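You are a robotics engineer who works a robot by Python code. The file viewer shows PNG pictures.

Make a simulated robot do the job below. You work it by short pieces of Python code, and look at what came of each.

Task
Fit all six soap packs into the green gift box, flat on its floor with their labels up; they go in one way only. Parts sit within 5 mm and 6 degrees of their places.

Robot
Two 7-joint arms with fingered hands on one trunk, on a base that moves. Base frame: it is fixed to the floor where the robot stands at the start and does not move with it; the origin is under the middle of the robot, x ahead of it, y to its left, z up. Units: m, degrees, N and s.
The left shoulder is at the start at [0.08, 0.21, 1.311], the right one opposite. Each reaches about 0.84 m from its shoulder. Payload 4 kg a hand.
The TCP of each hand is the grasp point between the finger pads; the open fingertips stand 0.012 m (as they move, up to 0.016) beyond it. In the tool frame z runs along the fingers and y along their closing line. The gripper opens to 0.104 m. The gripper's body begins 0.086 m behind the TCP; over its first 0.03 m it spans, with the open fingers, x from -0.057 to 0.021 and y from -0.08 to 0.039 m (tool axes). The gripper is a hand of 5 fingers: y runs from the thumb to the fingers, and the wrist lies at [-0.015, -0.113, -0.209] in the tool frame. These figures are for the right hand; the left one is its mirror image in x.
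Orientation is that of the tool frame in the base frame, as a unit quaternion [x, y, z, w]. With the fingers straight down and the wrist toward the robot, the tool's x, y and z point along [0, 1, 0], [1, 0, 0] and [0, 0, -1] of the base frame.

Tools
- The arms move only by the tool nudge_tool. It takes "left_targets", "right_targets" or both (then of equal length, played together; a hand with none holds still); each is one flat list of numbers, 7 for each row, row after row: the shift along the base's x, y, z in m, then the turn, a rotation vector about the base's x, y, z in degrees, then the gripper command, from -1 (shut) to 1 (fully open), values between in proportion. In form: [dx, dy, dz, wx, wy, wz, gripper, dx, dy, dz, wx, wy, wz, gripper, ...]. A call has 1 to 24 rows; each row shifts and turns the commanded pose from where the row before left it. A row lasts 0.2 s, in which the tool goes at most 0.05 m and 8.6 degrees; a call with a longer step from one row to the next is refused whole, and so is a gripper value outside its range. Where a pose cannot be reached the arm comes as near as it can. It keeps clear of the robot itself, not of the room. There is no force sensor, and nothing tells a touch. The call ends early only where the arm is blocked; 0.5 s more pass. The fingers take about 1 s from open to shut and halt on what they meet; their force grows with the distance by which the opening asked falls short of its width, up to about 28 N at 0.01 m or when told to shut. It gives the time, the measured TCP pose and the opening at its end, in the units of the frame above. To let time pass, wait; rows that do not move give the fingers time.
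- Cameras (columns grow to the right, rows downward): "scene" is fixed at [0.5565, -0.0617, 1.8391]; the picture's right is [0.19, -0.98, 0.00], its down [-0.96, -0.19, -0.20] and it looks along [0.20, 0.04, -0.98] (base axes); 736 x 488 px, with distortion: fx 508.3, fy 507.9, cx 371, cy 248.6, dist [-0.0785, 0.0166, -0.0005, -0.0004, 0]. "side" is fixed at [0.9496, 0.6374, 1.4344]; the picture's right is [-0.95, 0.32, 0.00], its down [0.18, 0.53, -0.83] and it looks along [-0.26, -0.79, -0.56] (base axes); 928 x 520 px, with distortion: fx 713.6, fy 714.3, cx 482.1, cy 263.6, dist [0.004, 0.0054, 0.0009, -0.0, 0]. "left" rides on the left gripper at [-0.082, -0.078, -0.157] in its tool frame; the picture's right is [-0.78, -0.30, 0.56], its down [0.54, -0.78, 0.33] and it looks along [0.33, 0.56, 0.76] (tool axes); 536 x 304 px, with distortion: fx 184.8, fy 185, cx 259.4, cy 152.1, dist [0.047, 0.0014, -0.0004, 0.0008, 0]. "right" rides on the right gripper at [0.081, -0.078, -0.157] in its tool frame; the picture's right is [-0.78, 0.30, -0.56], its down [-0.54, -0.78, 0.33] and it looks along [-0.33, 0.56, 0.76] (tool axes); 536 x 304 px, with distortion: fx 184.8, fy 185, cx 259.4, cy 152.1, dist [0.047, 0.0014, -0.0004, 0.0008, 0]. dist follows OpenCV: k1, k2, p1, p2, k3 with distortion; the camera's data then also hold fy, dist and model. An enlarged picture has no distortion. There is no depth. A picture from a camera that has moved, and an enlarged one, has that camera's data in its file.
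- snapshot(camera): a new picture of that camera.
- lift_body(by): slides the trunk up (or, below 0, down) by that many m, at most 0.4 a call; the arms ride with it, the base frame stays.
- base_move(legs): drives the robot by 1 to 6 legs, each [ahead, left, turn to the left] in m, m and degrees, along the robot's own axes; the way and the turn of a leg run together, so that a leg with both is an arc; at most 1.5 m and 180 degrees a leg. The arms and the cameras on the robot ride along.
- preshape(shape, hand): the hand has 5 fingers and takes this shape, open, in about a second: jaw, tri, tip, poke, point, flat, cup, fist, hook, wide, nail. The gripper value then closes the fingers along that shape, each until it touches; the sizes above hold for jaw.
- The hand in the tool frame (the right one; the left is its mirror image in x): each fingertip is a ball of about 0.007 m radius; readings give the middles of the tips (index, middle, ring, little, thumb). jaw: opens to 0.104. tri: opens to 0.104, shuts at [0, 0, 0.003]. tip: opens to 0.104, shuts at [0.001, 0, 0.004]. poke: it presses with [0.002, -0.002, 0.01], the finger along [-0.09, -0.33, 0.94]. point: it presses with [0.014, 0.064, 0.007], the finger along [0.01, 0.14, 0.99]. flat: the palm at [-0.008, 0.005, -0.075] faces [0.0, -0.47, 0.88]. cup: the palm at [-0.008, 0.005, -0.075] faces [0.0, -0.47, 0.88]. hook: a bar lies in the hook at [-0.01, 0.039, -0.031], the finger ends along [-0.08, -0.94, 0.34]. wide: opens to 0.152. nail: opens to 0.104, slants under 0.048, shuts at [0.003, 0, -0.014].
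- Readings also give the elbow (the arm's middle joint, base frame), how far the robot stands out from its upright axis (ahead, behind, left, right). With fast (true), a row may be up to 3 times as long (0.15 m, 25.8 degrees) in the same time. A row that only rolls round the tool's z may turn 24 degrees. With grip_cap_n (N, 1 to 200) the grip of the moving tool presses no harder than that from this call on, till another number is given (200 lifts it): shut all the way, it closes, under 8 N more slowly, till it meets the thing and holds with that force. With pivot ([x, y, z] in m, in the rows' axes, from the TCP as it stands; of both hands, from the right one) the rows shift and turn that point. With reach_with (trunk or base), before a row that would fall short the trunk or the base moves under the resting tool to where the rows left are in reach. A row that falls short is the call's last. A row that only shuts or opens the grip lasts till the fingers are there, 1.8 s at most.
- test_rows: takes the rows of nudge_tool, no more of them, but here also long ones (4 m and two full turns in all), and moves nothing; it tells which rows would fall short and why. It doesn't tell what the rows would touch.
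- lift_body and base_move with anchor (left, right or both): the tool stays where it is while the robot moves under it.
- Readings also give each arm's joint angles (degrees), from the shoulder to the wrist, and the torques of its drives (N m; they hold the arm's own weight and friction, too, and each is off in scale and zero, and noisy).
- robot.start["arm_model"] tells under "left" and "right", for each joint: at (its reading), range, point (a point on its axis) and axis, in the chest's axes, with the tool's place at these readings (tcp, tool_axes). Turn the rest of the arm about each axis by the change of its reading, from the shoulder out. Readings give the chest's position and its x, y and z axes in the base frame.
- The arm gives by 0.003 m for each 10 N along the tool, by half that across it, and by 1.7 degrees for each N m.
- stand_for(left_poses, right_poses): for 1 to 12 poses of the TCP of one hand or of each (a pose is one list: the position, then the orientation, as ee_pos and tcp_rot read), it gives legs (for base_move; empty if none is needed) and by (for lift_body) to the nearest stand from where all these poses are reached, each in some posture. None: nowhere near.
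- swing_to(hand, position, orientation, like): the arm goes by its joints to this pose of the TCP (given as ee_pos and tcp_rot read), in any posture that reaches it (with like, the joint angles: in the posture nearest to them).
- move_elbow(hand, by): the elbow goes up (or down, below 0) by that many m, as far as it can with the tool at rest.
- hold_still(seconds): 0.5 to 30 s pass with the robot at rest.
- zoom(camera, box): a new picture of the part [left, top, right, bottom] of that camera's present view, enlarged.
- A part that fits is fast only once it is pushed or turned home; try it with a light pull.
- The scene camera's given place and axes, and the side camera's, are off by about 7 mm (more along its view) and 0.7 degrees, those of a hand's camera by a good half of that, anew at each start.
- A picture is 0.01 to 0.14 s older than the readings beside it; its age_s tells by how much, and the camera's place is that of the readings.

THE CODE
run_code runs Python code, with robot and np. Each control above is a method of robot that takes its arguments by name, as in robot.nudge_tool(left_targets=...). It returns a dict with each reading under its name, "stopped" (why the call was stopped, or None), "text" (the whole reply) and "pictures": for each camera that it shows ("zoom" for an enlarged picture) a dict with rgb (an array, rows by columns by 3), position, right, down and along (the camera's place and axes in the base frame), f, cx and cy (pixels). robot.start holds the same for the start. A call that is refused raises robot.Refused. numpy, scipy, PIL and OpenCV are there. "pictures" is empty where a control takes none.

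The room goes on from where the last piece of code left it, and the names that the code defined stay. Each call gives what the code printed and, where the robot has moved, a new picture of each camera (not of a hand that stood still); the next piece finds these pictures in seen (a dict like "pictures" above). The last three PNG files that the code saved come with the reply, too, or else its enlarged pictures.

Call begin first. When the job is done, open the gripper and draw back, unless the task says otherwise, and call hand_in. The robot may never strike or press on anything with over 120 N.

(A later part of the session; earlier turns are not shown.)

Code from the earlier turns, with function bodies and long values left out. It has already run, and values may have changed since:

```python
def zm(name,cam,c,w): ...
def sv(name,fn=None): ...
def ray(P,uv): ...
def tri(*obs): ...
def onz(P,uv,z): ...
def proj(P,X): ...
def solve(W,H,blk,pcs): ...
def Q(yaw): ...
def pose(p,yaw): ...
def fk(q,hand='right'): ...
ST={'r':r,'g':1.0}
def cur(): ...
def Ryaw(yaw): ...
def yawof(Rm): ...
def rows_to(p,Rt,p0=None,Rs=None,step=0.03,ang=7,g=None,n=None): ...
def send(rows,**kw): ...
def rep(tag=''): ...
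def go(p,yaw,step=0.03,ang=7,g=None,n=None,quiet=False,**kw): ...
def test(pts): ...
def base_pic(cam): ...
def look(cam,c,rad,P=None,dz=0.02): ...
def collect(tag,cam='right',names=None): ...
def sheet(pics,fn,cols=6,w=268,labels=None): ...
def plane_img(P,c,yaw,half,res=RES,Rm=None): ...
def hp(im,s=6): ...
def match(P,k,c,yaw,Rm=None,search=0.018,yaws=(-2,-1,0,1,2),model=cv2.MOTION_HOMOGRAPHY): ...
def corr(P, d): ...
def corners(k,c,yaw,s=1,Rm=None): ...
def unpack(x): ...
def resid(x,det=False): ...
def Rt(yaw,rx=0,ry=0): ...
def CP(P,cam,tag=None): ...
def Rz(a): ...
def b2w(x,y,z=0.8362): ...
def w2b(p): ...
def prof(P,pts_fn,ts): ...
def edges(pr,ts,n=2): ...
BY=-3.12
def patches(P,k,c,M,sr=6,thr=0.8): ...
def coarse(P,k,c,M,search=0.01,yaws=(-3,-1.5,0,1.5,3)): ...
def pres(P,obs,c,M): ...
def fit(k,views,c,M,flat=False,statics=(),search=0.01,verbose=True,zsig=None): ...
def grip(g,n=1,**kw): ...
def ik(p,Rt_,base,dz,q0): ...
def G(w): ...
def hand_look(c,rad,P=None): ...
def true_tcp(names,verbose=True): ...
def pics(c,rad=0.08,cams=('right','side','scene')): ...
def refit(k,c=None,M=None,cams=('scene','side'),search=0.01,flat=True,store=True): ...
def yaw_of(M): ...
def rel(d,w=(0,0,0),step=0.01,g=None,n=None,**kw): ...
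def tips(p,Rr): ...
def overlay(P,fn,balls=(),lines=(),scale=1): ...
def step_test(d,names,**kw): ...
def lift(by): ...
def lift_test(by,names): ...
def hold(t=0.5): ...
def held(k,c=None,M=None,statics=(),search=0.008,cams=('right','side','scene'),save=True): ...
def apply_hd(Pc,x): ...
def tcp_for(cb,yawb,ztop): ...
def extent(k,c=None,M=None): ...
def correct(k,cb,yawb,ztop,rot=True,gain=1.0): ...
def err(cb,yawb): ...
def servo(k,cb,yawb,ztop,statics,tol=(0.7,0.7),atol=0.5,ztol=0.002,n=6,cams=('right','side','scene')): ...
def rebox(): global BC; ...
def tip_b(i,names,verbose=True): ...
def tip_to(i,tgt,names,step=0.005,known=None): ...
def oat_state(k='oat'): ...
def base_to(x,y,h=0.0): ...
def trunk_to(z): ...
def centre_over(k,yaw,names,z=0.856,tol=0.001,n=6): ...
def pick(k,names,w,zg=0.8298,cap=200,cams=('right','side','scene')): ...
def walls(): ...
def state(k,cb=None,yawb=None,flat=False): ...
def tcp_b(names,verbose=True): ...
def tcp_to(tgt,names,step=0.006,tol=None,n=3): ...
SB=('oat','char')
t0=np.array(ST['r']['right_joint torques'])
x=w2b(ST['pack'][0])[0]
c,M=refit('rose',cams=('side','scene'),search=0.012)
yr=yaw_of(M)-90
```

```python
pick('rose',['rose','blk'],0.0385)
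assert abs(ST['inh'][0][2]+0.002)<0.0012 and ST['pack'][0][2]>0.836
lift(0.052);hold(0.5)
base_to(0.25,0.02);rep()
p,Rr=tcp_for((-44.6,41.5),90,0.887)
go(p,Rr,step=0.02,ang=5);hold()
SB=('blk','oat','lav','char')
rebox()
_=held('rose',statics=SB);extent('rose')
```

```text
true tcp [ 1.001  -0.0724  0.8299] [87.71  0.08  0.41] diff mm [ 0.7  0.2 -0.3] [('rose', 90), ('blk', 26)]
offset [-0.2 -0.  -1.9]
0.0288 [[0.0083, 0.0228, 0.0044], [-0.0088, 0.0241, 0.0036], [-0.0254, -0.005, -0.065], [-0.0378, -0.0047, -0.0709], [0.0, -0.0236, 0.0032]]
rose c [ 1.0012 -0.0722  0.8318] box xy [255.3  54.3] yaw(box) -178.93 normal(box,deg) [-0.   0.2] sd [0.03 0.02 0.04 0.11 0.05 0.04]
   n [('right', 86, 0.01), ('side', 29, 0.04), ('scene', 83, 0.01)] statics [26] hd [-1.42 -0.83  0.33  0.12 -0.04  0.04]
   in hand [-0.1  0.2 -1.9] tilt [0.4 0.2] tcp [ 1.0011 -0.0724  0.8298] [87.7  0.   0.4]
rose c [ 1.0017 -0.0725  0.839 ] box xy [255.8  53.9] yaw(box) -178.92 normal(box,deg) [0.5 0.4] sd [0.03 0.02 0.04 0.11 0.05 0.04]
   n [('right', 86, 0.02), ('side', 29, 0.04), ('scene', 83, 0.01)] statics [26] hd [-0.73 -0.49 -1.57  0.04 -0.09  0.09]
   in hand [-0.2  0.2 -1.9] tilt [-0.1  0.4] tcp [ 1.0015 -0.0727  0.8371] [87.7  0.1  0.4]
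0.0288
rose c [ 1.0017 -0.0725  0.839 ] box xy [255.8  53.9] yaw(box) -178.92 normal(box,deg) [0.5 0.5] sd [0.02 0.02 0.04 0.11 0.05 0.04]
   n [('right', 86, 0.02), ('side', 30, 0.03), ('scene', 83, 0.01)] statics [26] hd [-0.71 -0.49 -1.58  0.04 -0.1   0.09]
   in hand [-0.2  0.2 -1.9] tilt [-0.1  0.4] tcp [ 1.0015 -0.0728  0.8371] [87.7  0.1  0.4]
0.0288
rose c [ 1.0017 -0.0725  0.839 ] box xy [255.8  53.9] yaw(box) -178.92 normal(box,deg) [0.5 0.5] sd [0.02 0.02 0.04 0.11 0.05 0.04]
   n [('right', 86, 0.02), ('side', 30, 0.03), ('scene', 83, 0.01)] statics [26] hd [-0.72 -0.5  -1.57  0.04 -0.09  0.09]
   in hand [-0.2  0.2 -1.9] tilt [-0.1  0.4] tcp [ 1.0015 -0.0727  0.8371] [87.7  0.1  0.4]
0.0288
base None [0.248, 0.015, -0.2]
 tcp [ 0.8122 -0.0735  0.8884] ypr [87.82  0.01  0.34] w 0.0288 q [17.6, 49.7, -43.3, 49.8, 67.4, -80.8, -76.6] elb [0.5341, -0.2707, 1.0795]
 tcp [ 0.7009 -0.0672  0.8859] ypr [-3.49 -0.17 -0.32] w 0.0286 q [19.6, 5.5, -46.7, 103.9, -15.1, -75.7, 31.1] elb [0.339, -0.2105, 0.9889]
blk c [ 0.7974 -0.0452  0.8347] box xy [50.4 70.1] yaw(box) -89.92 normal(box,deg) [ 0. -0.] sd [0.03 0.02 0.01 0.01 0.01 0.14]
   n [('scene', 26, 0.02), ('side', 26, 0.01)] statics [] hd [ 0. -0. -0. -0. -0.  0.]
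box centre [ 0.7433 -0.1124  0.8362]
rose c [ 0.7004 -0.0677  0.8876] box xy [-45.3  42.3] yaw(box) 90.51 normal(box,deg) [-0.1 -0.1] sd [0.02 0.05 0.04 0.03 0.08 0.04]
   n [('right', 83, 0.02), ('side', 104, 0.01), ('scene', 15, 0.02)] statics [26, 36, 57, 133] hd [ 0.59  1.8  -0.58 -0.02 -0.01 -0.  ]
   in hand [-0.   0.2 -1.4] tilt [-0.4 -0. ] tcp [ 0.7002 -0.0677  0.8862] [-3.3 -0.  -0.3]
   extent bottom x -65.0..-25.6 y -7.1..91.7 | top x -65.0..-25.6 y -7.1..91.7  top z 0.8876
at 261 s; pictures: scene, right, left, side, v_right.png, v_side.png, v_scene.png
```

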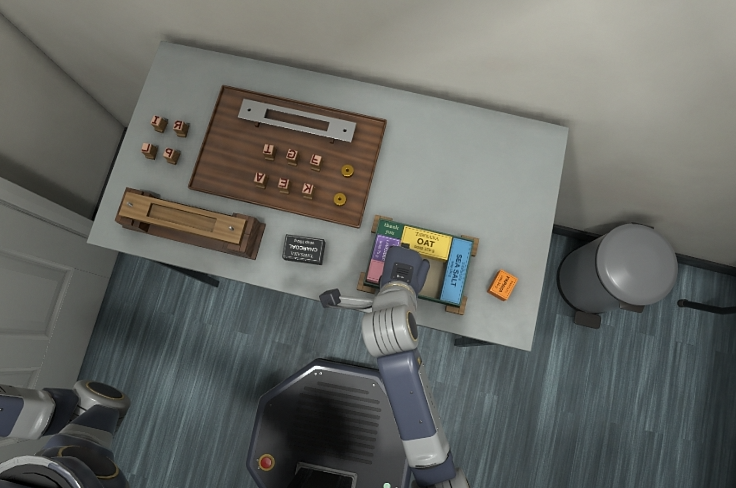

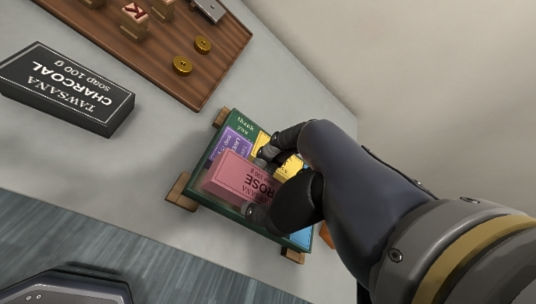

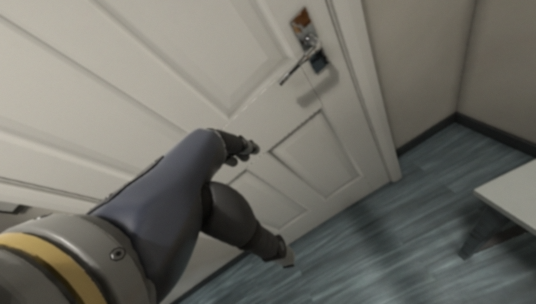

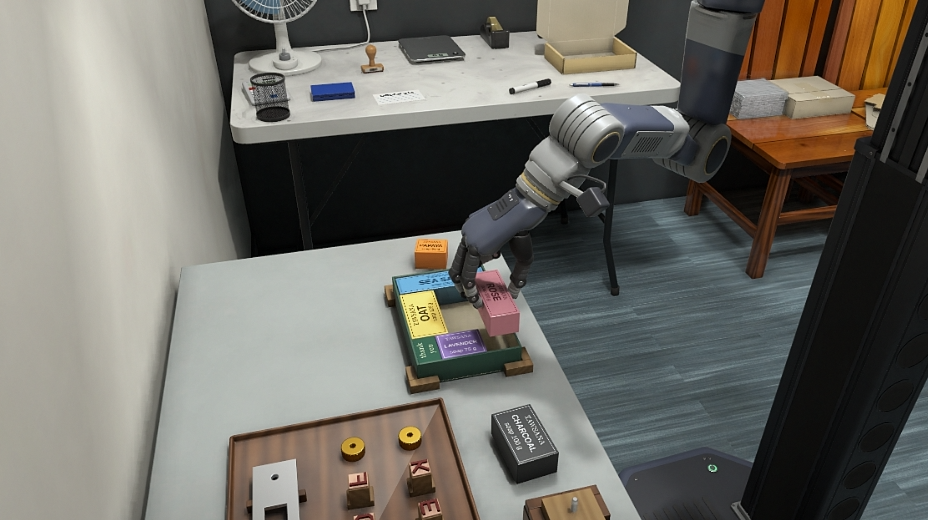

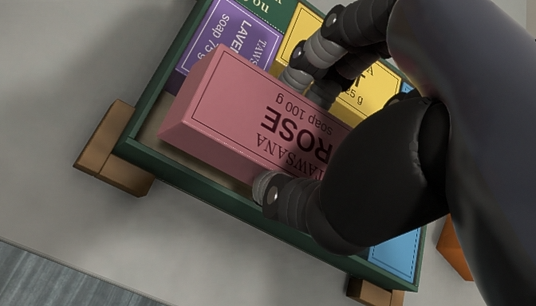

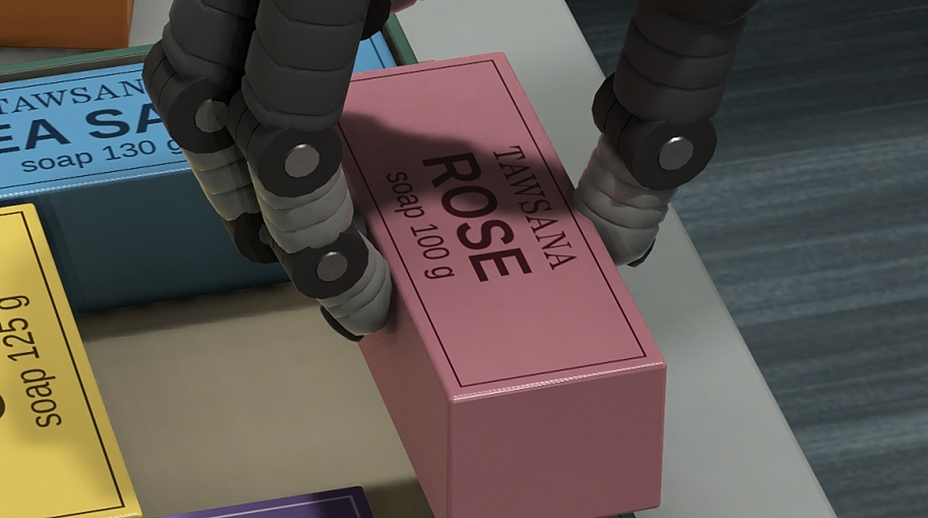

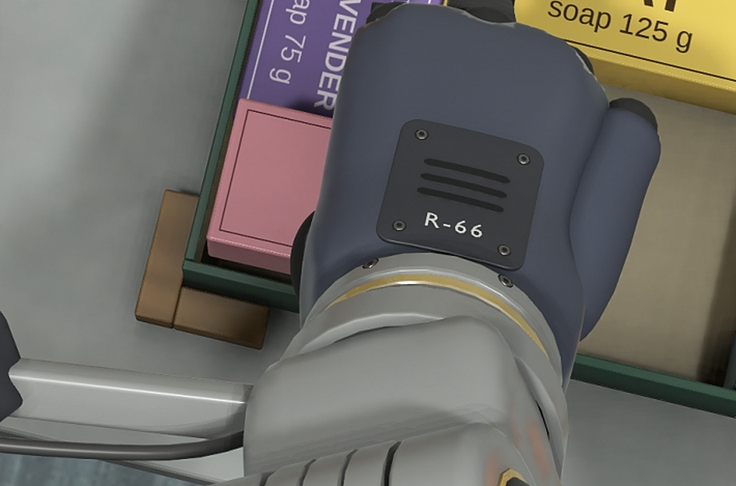

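```python
def insert(k,SB,bounds,zend=0.8515):
    ex=extent(k);b=bounds
    assert ex[0,0]>b[0] and ex[0,1]<b[1] and ex[0,2]>b[2] and ex[0,3]<b[3],'not aligned'
    t0=np.array(ST['r']['right_joint torques']);z0=ST['inh'][0][2];M0=ST['inh'][1]
    for zt in(0.8635,0.857,zend):
        lift(zt-ST['pack'][0][2]);hold(0.6);held(k,statics=SB);extent(k);dt=np.array(ST['r']['right_joint torques'])-t0;print('   dtorque',dt)
        assert abs(ST['inh'][0][2]-z0)<0.001 and np.abs(ST['inh'][1][:2,2]-M0[:2,2]).max()*57.3<2.5 and abs(dt[3])<2,'caught'
ok=servo('rose',(-44.5,42),90,0.8715,SB,tol=(0.5,1.5),atol=0.4,n=8);print(ok)
insert('rose',SB,(-64.8,-24.3,-40,93.8),zend=0.852)
```

```text
rose c [ 0.7016 -0.0673  0.8723] box xy [-44.1  42.9] yaw(box) 89.84 normal(box,deg) [-0.5 -0.2] sd [0.02 0.04 0.03 0.03 0.08 0.04]
   n [('right', 84, 0.02), ('side', 104, 0.01), ('scene', 15, 0.03)] statics [26, 31, 60, 133] hd [ 0.07  0.28 -0.17  0.01 -0.07 -0.06]
   in hand [ 0.4  0.1 -1.5] tilt [-0.5 -0.1] tcp [ 0.7015 -0.0676  0.8709] [-3.7 -0.4 -0.3]
   extent bottom x -63.2..-24.4 y -6.3..92.3 | top x -63.5..-24.7 y -6.5..92.2  top z 0.8723
rose c [ 0.7015 -0.0679  0.8708] box xy [-44.2  42.2] yaw(box) 89.82 normal(box,deg) [ 0. -0.] sd [0.02 0.04 0.03 0.04 0.08 0.04]
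   n [('right', 84, 0.02), ('side', 104, 0.01), ('scene', 15, 0.07)] statics [26, 31, 66, 133] hd [-0.02 -0.43  0.34 -0.05 -0.01 -0.02]
   in hand [ 0.3  0.1 -1.4] tilt [-0.5 -0.1] tcp [ 0.7014 -0.0682  0.8694] [-3.8  0.1 -0.5]
   extent bottom x -63.6..-24.8 y -7.1..91.5 | top x -63.6..-24.7 y -7.1..91.5  top z 0.8708
True
   extent bottom x -63.6..-24.8 y -7.1..91.5 | top x -63.6..-24.7 y -7.1..91.5  top z 0.8708
rose c [ 0.7017 -0.068   0.8639] box xy [-44.   42.2] yaw(box) 89.83 normal(box,deg) [ 0. -0.] sd [0.02 0.04 0.03 0.04 0.09 0.04]
   n [('right', 83, 0.02), ('side', 104, 0.01), ('scene', 15, 0.05)] statics [26, 31, 71, 131] hd [ 0.29 -0.    0.03 -0.04  0.02  0.01]
   in hand [ 0.4  0.1 -1.5] tilt [-0.5 -0.1] tcp [ 0.7016 -0.0683  0.8624] [-3.7  0.1 -0.5]
   extent bottom x -63.4..-24.6 y -7.2..91.5 | top x -63.4..-24.6 y -7.2..91.5  top z 0.8639
   dtorque [-0.01 -0.44  0.17  0.04 -0.03 -0.01  0.  ]
rose c [ 0.7018 -0.0677  0.8571] box xy [-43.9  42.4] yaw(box) 89.82 normal(box,deg) [ 0. -0.] sd [0.02 0.03 0.03 0.04 0.09 0.04]
   n [('right', 83, 0.03), ('side', 104, 0.01), ('scene', 15, 0.05)] statics [26, 28, 73, 130] hd [ 1.    0.77 -0.5  -0.02  0.02  0.  ]
   in hand [ 0.4  0.1 -1.5] tilt [-0.5 -0.1] tcp [ 0.7017 -0.0681  0.8556] [-3.7  0.1 -0.5]
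   extent bottom x -63.3..-24.5 y -6.9..91.7 | top x -63.3..-24.5 y -6.9..91.7  top z 0.8571
   dtorque [ 0.02 -0.34  0.2  -0.02  0.   -0.02 -0.01]
rose c [ 0.702  -0.0681  0.8517] box xy [-43.7  42. ] yaw(box) 89.86 normal(box,deg) [ 0. -0.] sd [0.02 0.04 0.03 0.04 0.09 0.04]
   n [('right', 83, 0.02), ('side', 104, 0.02), ('scene', 15, 0.09)] statics [26, 23, 73, 128] hd [ 0.07 -0.71  0.09 -0.05 -0.1  -0.02]
   in hand [ 0.3  0.1 -1.4] tilt [-0.5 -0.2] tcp [ 0.7019 -0.0684  0.8503] [-3.7  0.2 -0.4]
   extent bottom x -63.0..-24.3 y -7.3..91.3 | top x -63.0..-24.3 y -7.3..91.3  top z 0.8517
   dtorque [ 0.04  0.03  0.03  0.01 -0.01 -0.03 -0.01]
at 268 s; pictures: scene, right, left, side, v_right.png, v_side.png, v_scene.png
```

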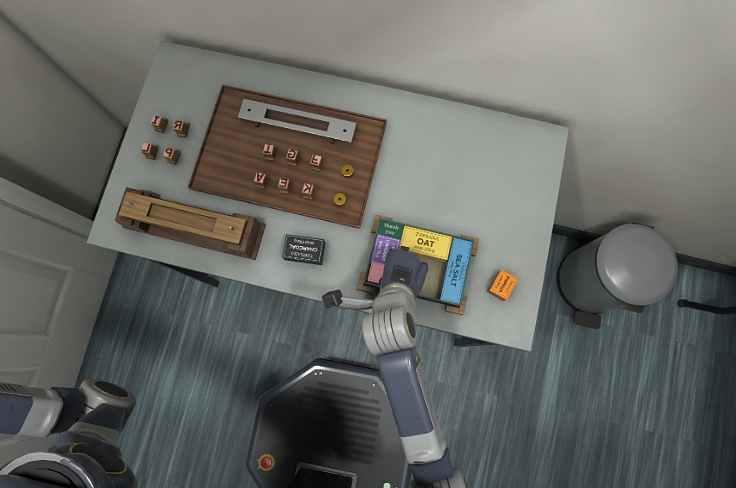

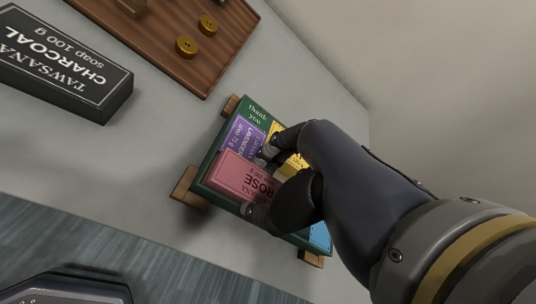

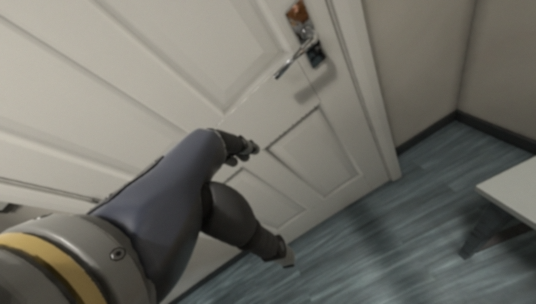

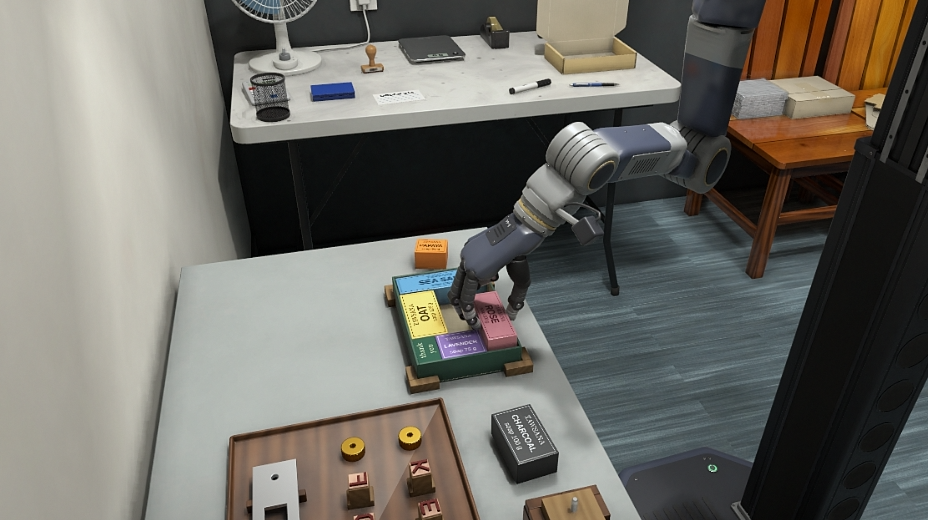

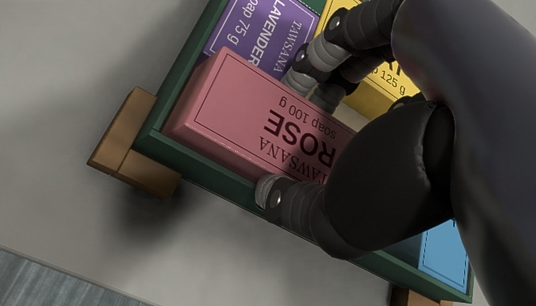

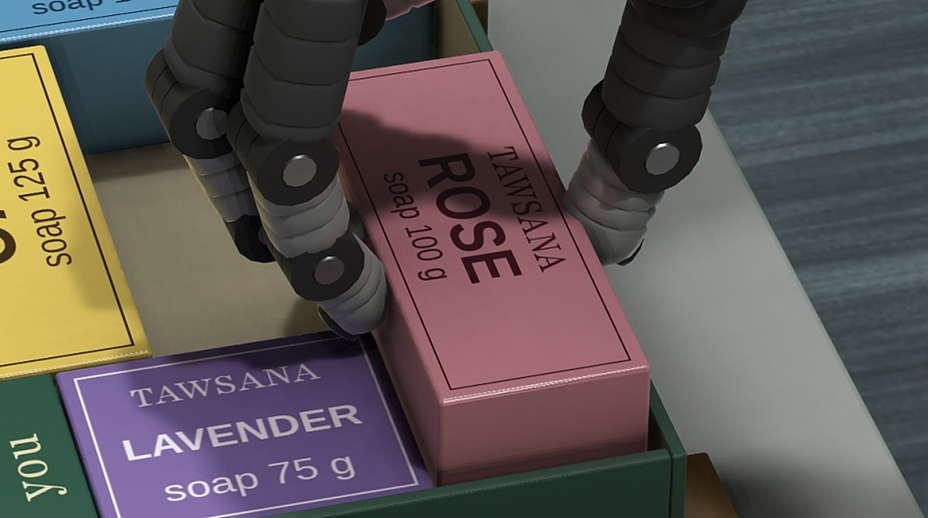

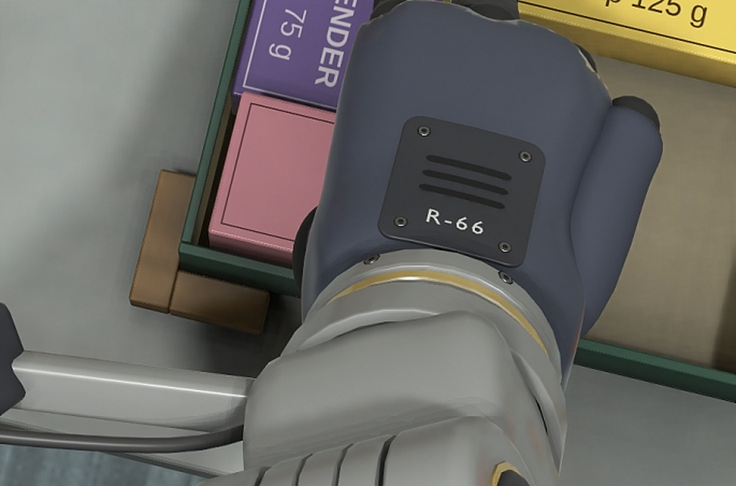

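```python
t0=np.array(ST['r']['right_joint torques'])
for i in range(3):
    correct('rose',(-45.6,45.4),90,0.8508,rot=False);_=held('rose',statics=SB);ex=extent('rose');print(np.array(ST['r']['right_joint torques'])-t0)
    if ex[0,3]>94 and ex[0,0]<-64: break
if ST['pack'][0][2]>0.8505: lift(0.8497-ST['pack'][0][2]);hold(0.5);_=held('rose',statics=SB);extent('rose')
r=grip(G(0.050));hold(0.5)
rel([0,0,0.04],step=0.008)
go(b2w(0.0,-0.06,0.90),30);hold(0.5);rebox()
state('rose',(-45.5,45),90);state('lav');state('oat');state('salt')
_=pics(b2w(-0.01,0.02,0.835),0.1)
```

```text
rose c [ 0.7    -0.0652  0.8511] box xy [-45.9  44.8] yaw(box) 90.04 normal(box,deg) [-0.3  0.2] sd [0.02 0.03 0.03 0.04 0.09 0.04]
   n [('right', 83, 0.02), ('side', 103, 0.01), ('scene', 15, 0.14)] statics [26, 22, 71, 130] hd [ 0.79  1.27 -0.91  0.19  0.07  0.  ]
   in hand [ 0.   0.  -1.7] tilt [-0.2 -0.2] tcp [ 0.7    -0.0653  0.8494] [-3.5 -0.1 -0.4]
   extent bottom x -65.0..-26.4 y -4.6..93.9 | top x -65.1..-26.6 y -4.5..94.0  top z 0.8511
[-0.4  -1.35 -0.22 -0.22  0.27 -0.26  0.02]
rose c [ 0.7001 -0.0647  0.8503] box xy [-45.8  45.4] yaw(box) 89.98 normal(box,deg) [-0.3  1.1] sd [0.02 0.03 0.03 0.04 0.09 0.04]
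   n [('right', 83, 0.03), ('side', 103, 0.01), ('scene', 15, 0.13)] statics [26, 21, 69, 131] hd [-0.36  0.01  0.06  0.14  0.12  0.04]
   in hand [ 0.1 -0.  -1.8] tilt [ 0.6 -0.2] tcp [ 0.7001 -0.0647  0.8486] [-3.5 -0.1 -0.5]
   extent bottom x -64.9..-26.4 y -4.5..94.0 | top x -65.0..-26.5 y -3.9..94.6  top z 0.8503
[-0.25 -0.68 -0.27 -0.1   0.24 -0.16  0.1 ]
 tcp [ 0.74   -0.1746  0.902 ] ypr [30.25  0.06  0.1 ] w 0.05 q [40.4, 18.2, -37.5, 99.1, 29.7, -80.6, -27.5] elb [0.3818, -0.2501, 0.9748]
blk c [ 0.797  -0.0451  0.8347] box xy [50.  70.1] yaw(box) -89.92 normal(box,deg) [ 0. -0.] sd [0.03 0.02 0.01 0.01 0.01 0.14]
   n [('scene', 26, 0.02), ('side', 26, 0.01)] statics [] hd [ 0. -0.  0. -0. -0.  0.]
box centre [ 0.7429 -0.1124  0.8362]
rose c [ 0.7006 -0.0652  0.8348] box xy [-44.8  44.9] yaw(box) 89.87 normal(box,deg) [-0.1  0.1] sd [0.01 0.02 0.02 0.04 0.1  0.03]
   n [('side', 108, 0.01), ('scene', 108, 0.02)] statics [] hd [ 0.  0.  0. -0.  0.  0.]
   extent bottom x -64.1..-25.4 y -4.5..94.1 | top x -64.2..-25.4 y -4.4..94.1  top z 0.8348
lav c [ 0.7525 -0.0423  0.8347] box xy [ 5.8 70.6] yaw(box) 179.51 normal(box,deg) [-0. -0.] sd [0.02 0.02 0.02 0.07 0.08 0.06]
   n [('side', 93, 0.04), ('scene', 93, 0.03)] statics [] hd [ 0. -0.  0. -0.  0. -0.]
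   extent bottom x -23.7..35.3 y 46.1..95.1 | top x -23.7..35.2 y 46.1..95.1  top z 0.8347
oat c [ 0.7833 -0.1189  0.8348] box xy [40.7 -4.2] yaw(box) -90.26 normal(box,deg) [ 0. -0.] sd [0.01 0.02 0.02 0.03 0.07 0.04]
   n [('side', 137, 0.03), ('scene', 123, 0.05)] statics [] hd [ 0. -0.  0.  0. -0. -0.]
   extent bottom x 16.2..65.1 y -53.6..45.1 | top x 16.2..65.2 y -53.6..45.1  top z 0.8348
salt c [ 0.7385 -0.1878  0.8347] box xy [ -0.3 -75.5] yaw(box) 179.95 normal(box,deg) [ 0. -0.] sd [0.02 0.03 0.02 0.05 0.04 0.06]
   n [('side', 149, 0.01), ('scene', 59, 0.02)] statics [] hd [-0.  0. -0. -0.  0. -0.]
   extent bottom x -64.6..63.9 y -94.8..-56.2 | top x -64.6..63.9 y -94.8..-56.2  top z 0.8347
at 276 s; pictures: scene, right, side, v_right.png, v_side.png, v_scene.png
```

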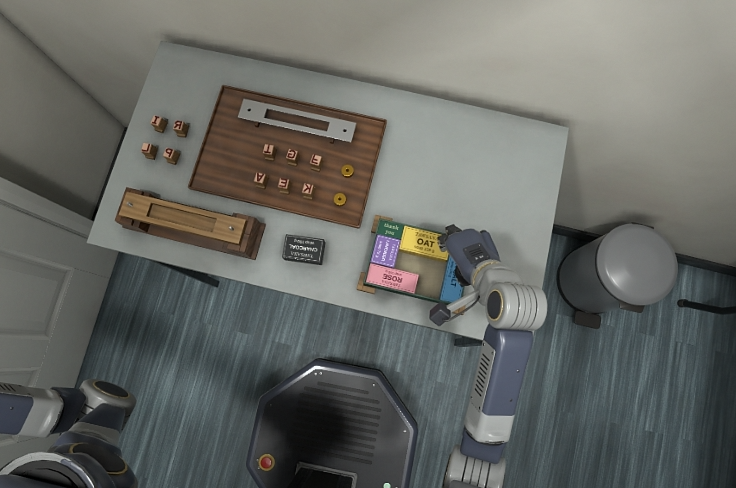

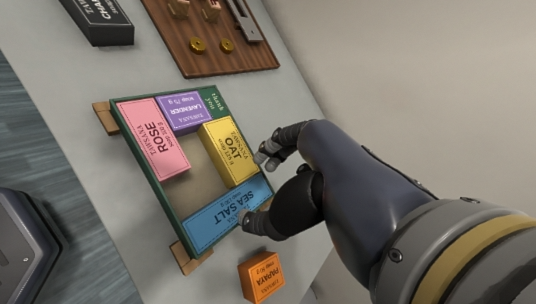

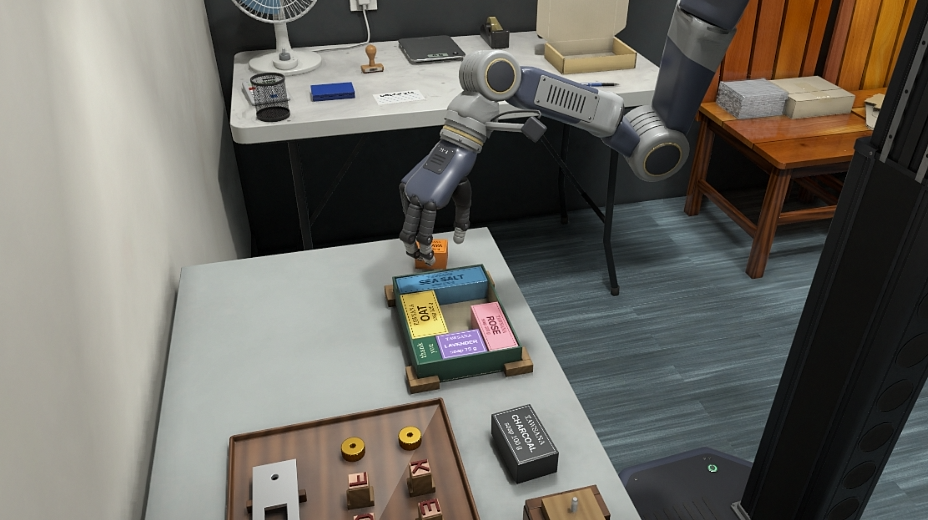

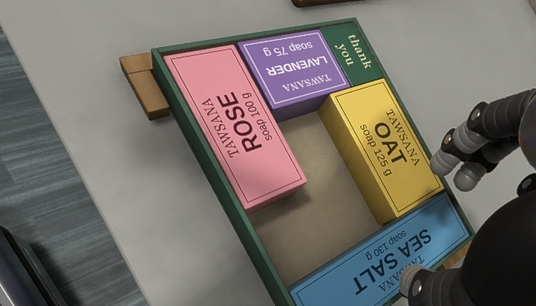

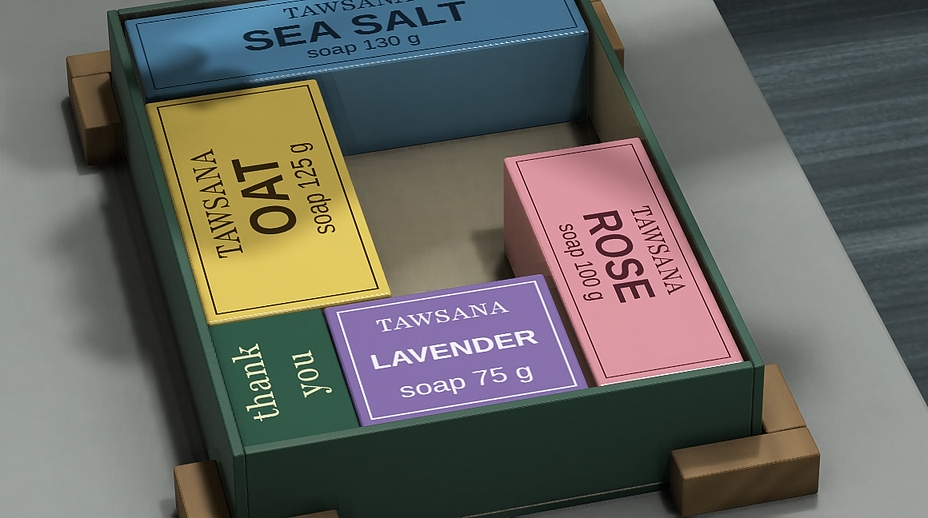

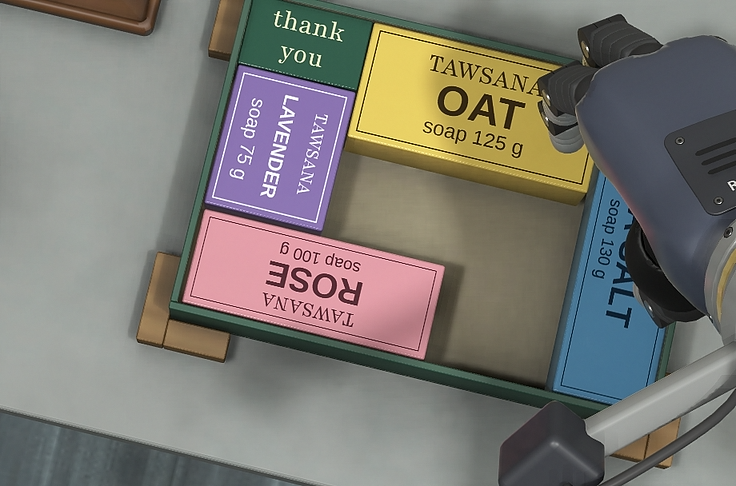

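```python
trunk_to(1.28)
c,M=refit('char',cams=('side','scene'),search=0.012);yc=yaw_of(M)-90;print(yc)
p,_=cur();print(p)
test([((c[0],c[1],0.90),yc),((c[0],c[1],0.857),yc)])
go((c[0],c[1],0.90),yc,g=G(0.066));go((c[0],c[1],0.86),yc)
refit('char',cams=('side',),store=False)
p=centre_over('char',yc,['char'])
_=pics(c,0.08)
```

```text
char c [0.7286 0.122  0.8318] box xy [-27.  233.3] yaw(box) 95.47 normal(box,deg) [ 0. -0.] sd [0.01 0.02 0.02 0.01 0.01 0.04]
   n [('side', 133, 0.07), ('scene', 133, 0.06)] statics [] hd [ 0.  0. -0. -0.  0. -0.]
2.3497565152198803
[ 0.7418 -0.174   0.9149]
every row is in reach
right fingertips at the last pose, as now bent (base frame): [[0.759, 0.133, 0.855], [0.76, 0.115, 0.855], [0.722, 0.097, 0.915], [0.721, 0.086, 0.921], [0.695, 0.121, 0.856]]
 tcp [0.7283 0.1232 0.9003] ypr [ 2.27  0.01 -0.49] w 0.0683 q [-16.0, 35.6, -47.0, 77.8, -6.3, -83.6, 59.0] elb [0.4904, -0.1599, 1.0291]
 tcp [0.7273 0.1198 0.8623] ypr [2.43 0.24 0.25] w 0.0683 q [-15.4, 32.5, -47.4, 74.1, -8.0, -77.2, 60.4] elb [0.4734, -0.1653, 1.0191]
char c [0.7287 0.122  0.8318] box xy [-27.  233.2] yaw(box) 95.49 normal(box,deg) [ 0. -0.] sd [0.02 0.02 0.01 0.01 0.01 0.05]
   n [('side', 126, 0.02)] statics [] hd [ 0.  0. -0.  0.  0.  0.]
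true tcp [0.7278 0.1188 0.8624] [2.32 0.16 0.3 ] diff mm [-1.2 -0.5  0.5] [('char', 129)]
true tcp [0.7293 0.1219 0.8566] [2.24 0.21 0.26] diff mm [-0.2 -0.7 -0.4] [('char', 125)]
at 282 s; pictures: scene, right, left, side, v_right.png, v_side.png, v_scene.png
```

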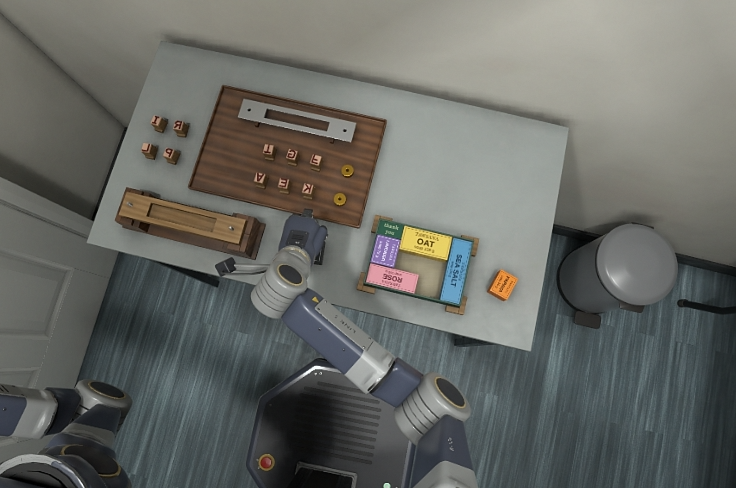

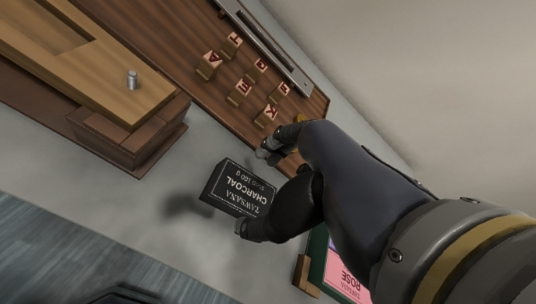

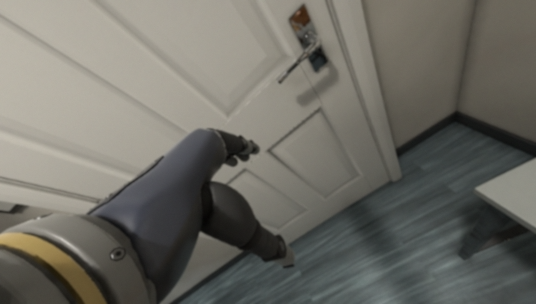

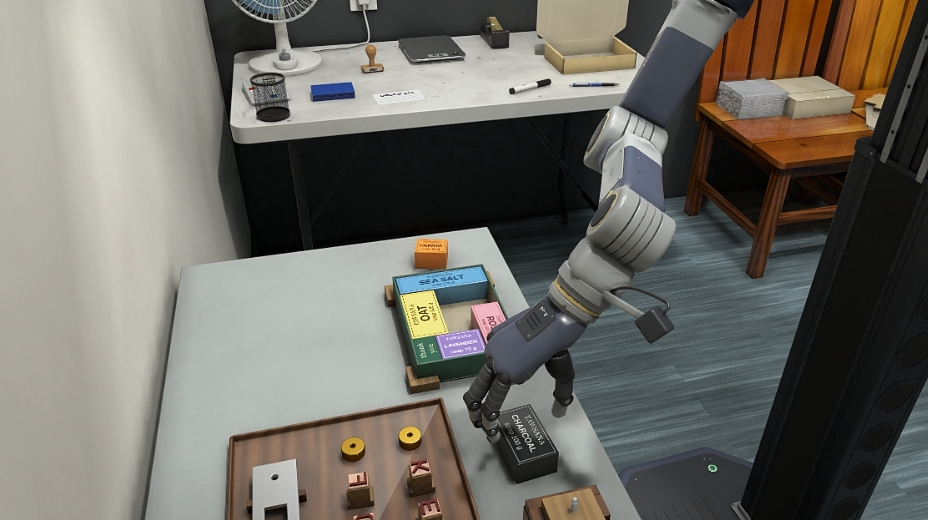

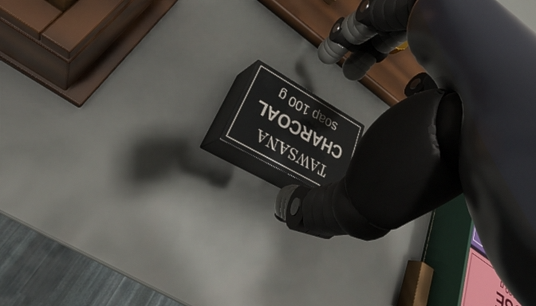

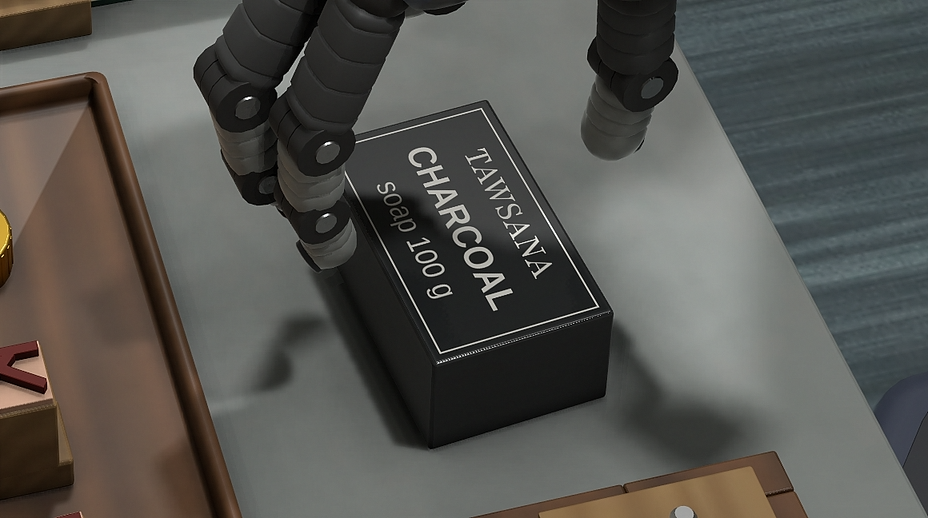

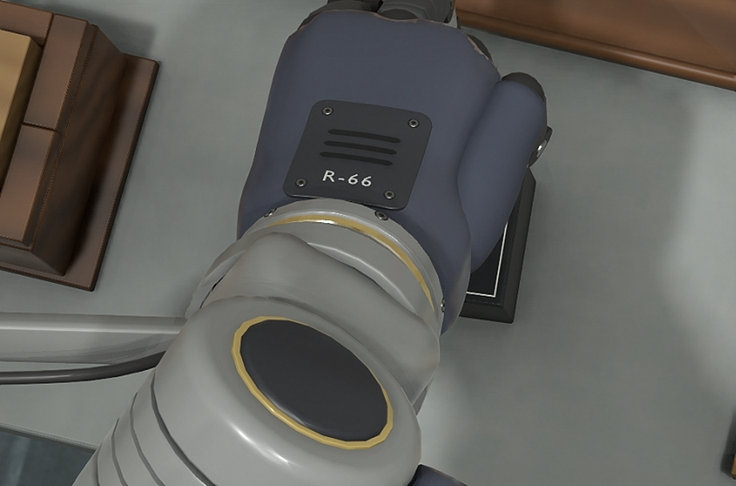

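```python
pick('char',['char'],0.0485,cams=('right','side'))
assert abs(ST['inh'][0][2]+0.002)<0.0015 and ST['pack'][0][2]>0.836
lift(0.052);hold(0.5)
p,Rr=tcp_for((-24.6,-30.3),180,0.887)
go(p,Rr,step=0.02,ang=5);hold()
SB=('rose','lav','salt')
rebox()
_=held('char',statics=SB);extent('char')
```

```text
true tcp [0.729  0.1221 0.8293] [2.33 0.19 0.28] diff mm [ 0.6 -0.6  1.1] [('char', 103)]
offset [-0.  -0.4 -2.5]
0.0373 [[0.0088, 0.0283, 0.004], [-0.0081, 0.028, 0.0041], [-0.0253, -0.0042, -0.0644], [-0.037, -0.0055, -0.0699], [-0.0003, -0.0284, 0.003]]
char c [0.7287 0.1216 0.8314] box xy [-27.  232.9] yaw(box) 96.24 normal(box,deg) [ 0. -0.] sd [0.24 0.54 0.63 0.08 0.09 0.05]
   n [('right', 104, 0.01), ('side', 118, 0.01)] statics [] hd [ 0.77  1.39  0.26 -0.04  0.02  0.08]
   in hand [ 0.  -0.3 -2.9] tilt [ 0.3 -0.2] tcp [0.729  0.1216 0.8285] [2.3 0.2 0.3]
char c [0.7273 0.1221 0.8399] box xy [-28.4 233.3] yaw(box) 92.35 normal(box,deg) [-0.  -0.4] sd [0.27 0.61 0.7  0.08 0.09 0.05]
   n [('right', 100, 0.01), ('side', 122, 0.01)] statics [] hd [ 0.54  0.91  1.36 -0.04  0.02  0.15]
   in hand [ 0.8 -0.6 -2.6] tilt [-0.1 -0.3] tcp [0.728  0.1213 0.8372] [2.2 0.2 0.3]
0.0371
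char c [0.7274 0.1214 0.8398] box xy [-28.3 232.7] yaw(box) 94.05 normal(box,deg) [ 0.  -0.3] sd [0.27 0.61 0.7  0.08 0.09 0.05]
   n [('right', 100, 0.01), ('side', 120, 0.01)] statics [] hd [ 0.58  1.22  1.47 -0.03  0.01  0.06]
   in hand [ 0.4 -0.6 -2.7] tilt [ 0.  -0.3] tcp [0.728  0.1211 0.8371] [2.3 0.2 0.3]
0.0368
char c [0.7277 0.1206 0.8398] box xy [-27.9 231.8] yaw(box) 96.33 normal(box,deg) [ 0.1 -0. ] sd [0.27 0.61 0.71 0.09 0.09 0.05]
   n [('right', 102, 0.01), ('side', 118, 0.01)] statics [] hd [ 0.53  1.2   1.49 -0.02  0.01  0.07]
   in hand [-0.6 -0.3 -2.8] tilt [ 0.2 -0.1] tcp [0.728  0.1212 0.8371] [2.3 0.2 0.3]
0.0368
 tcp [ 0.7158 -0.1387  0.8845] ypr [85.99 -0.1   0.46] w 0.0367 q [41.7, 32.1, -51.0, 75.5, 60.9, -88.5, -76.8] elb [0.4298, -0.3014, 1.0443]
blk c [ 0.797  -0.0451  0.8347] box xy [50.3 70.1] yaw(box) -89.93 normal(box,deg) [-0. -0.] sd [0.03 0.02 0.01 0.01 0.01 0.13]
   n [('scene', 26, 0.01), ('side', 26, 0.01)] statics [] hd [ 0.  0. -0. -0. -0. -0.]
box centre [ 0.7429 -0.1124  0.8362]
char c [ 0.7169 -0.139   0.8875] box xy [-24.5 -27.9] yaw(box) 179.33 normal(box,deg) [ 0.4 -0.1] sd [0.02 0.03 0.04 0.07 0.07 0.05]
   n [('right', 101, 0.02), ('side', 57, 0.06), ('scene', 50, 0.07)] statics [74, 12, 140] hd [ 0.04 -0.18 -0.58  0.01 -0.09  0.08]
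   in hand [-0.2 -0.4 -2.4] tilt [ 0.1 -0.1] tcp [ 0.7167 -0.1386  0.885 ] [86.  -0.   0.6]
   extent bottom x -64.3..14.8 y -52.6..-3.2 | top x -64.1..15.0 y -52.6..-3.2  top z 0.8875
at 298 s; pictures: scene, right, left, side, v_right.png, v_side.png, v_scene.png
```

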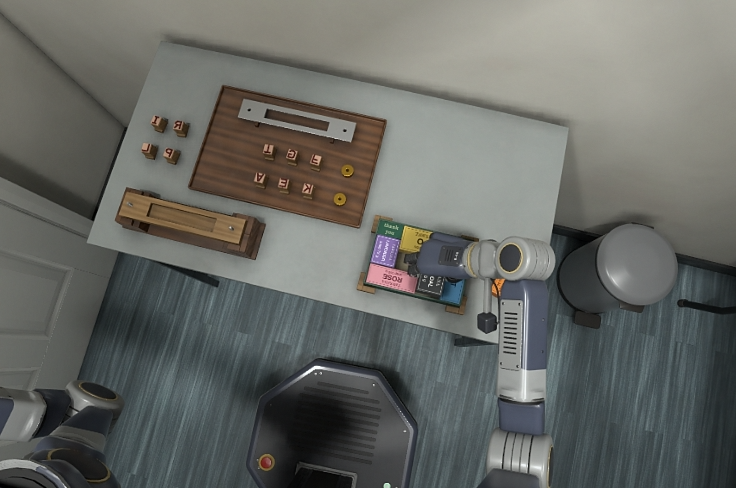

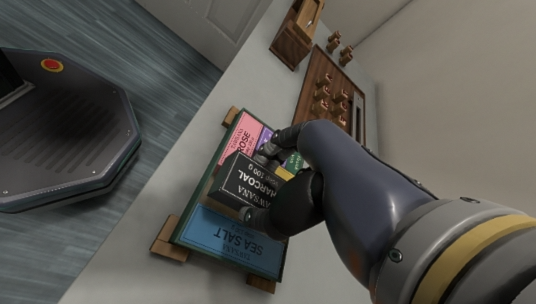

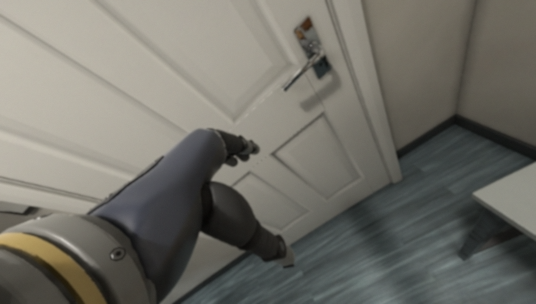

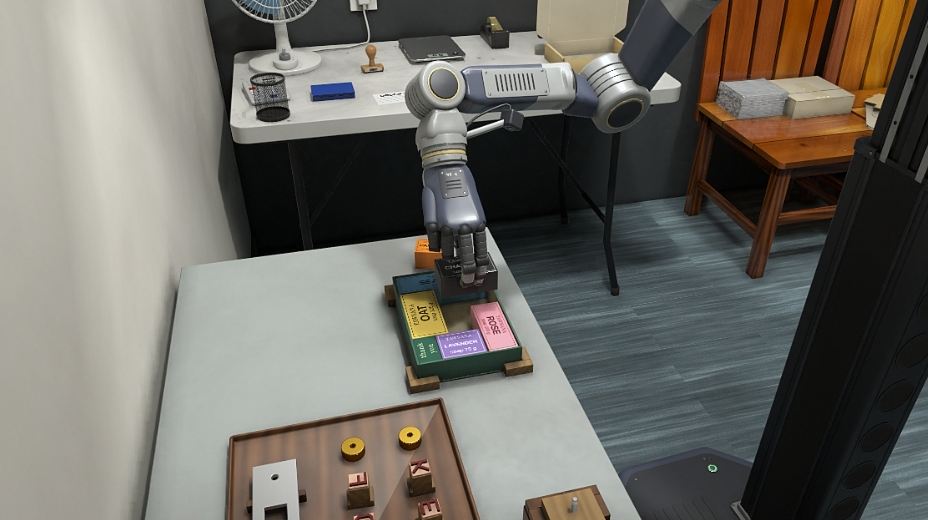

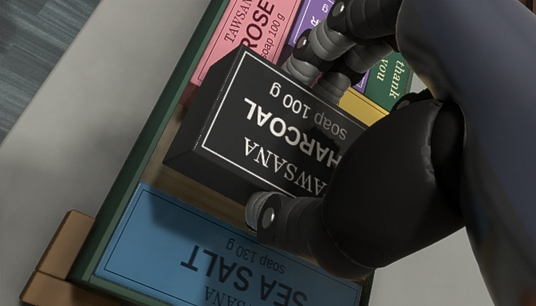

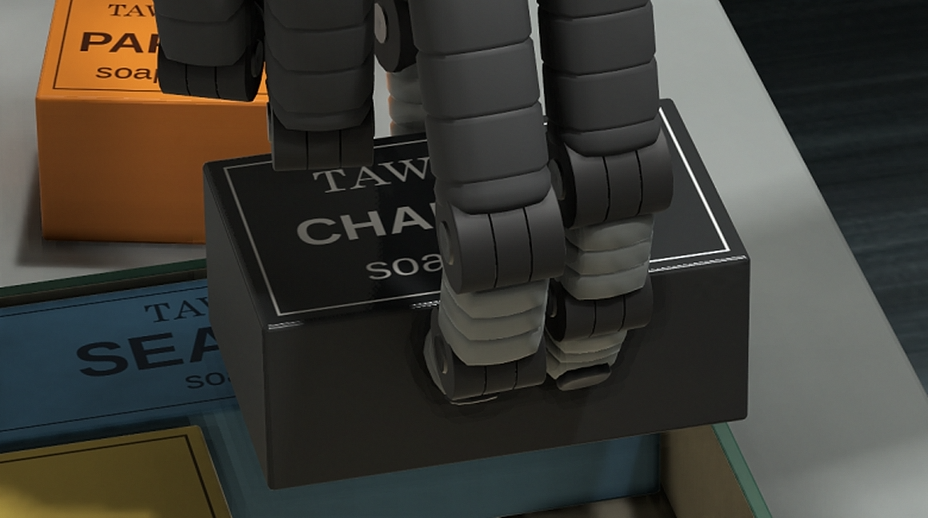

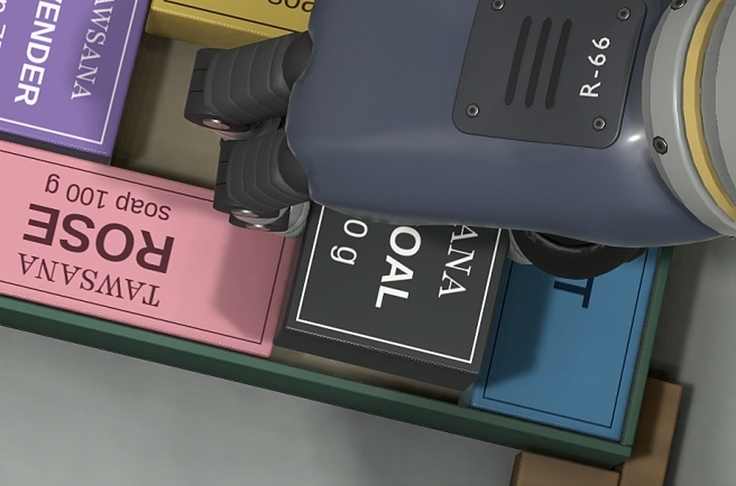

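```python
correct('char',(-24.6,-30.3),180,0.875)
def watch(k,n=6,dt=0.5):
    for i in range(n):
        hold(dt)
        import io,contextlib
        with contextlib.redirect_stdout(io.StringIO()): c,M=held(k,statics=SB)
        print(ST['r']['clock'],np.round(w2b(c)*1e3,1),round(c[2],4),round(yaw_of(M)-BY,2),np.round(ST['inh'][0]*1e3,1),ST['r']['right_gripper_width'])
watch('char',8)
```

```text
299.4 [-24.6 -30.5] 0.8751 179.15 [ 0.1 -0.4 -2.4] 0.0368
299.9 [-24.6 -30.5] 0.875 179.15 [ 0.1 -0.4 -2.4] 0.0368
300.4 [-24.6 -30.5] 0.8751 179.15 [ 0.1 -0.4 -2.4] 0.0368
301.0 [-24.6 -30.5] 0.8751 179.15 [ 0.1 -0.4 -2.4] 0.0368
301.5 [-24.6 -30.5] 0.8751 179.25 [ 0.  -0.4 -2.4] 0.0368
302.0 [-24.6 -30.5] 0.8751 179.32 [-0.  -0.4 -2.4] 0.0368
302.5 [-24.6 -30.5] 0.875 179.32 [-0.  -0.4 -2.4] 0.0368
303.0 [-24.6 -30.5] 0.8751 179.32 [-0.  -0.4 -2.4] 0.0368
at 303 s; pictures: scene, right, side, v_right.png, v_side.png, v_scene.png
```

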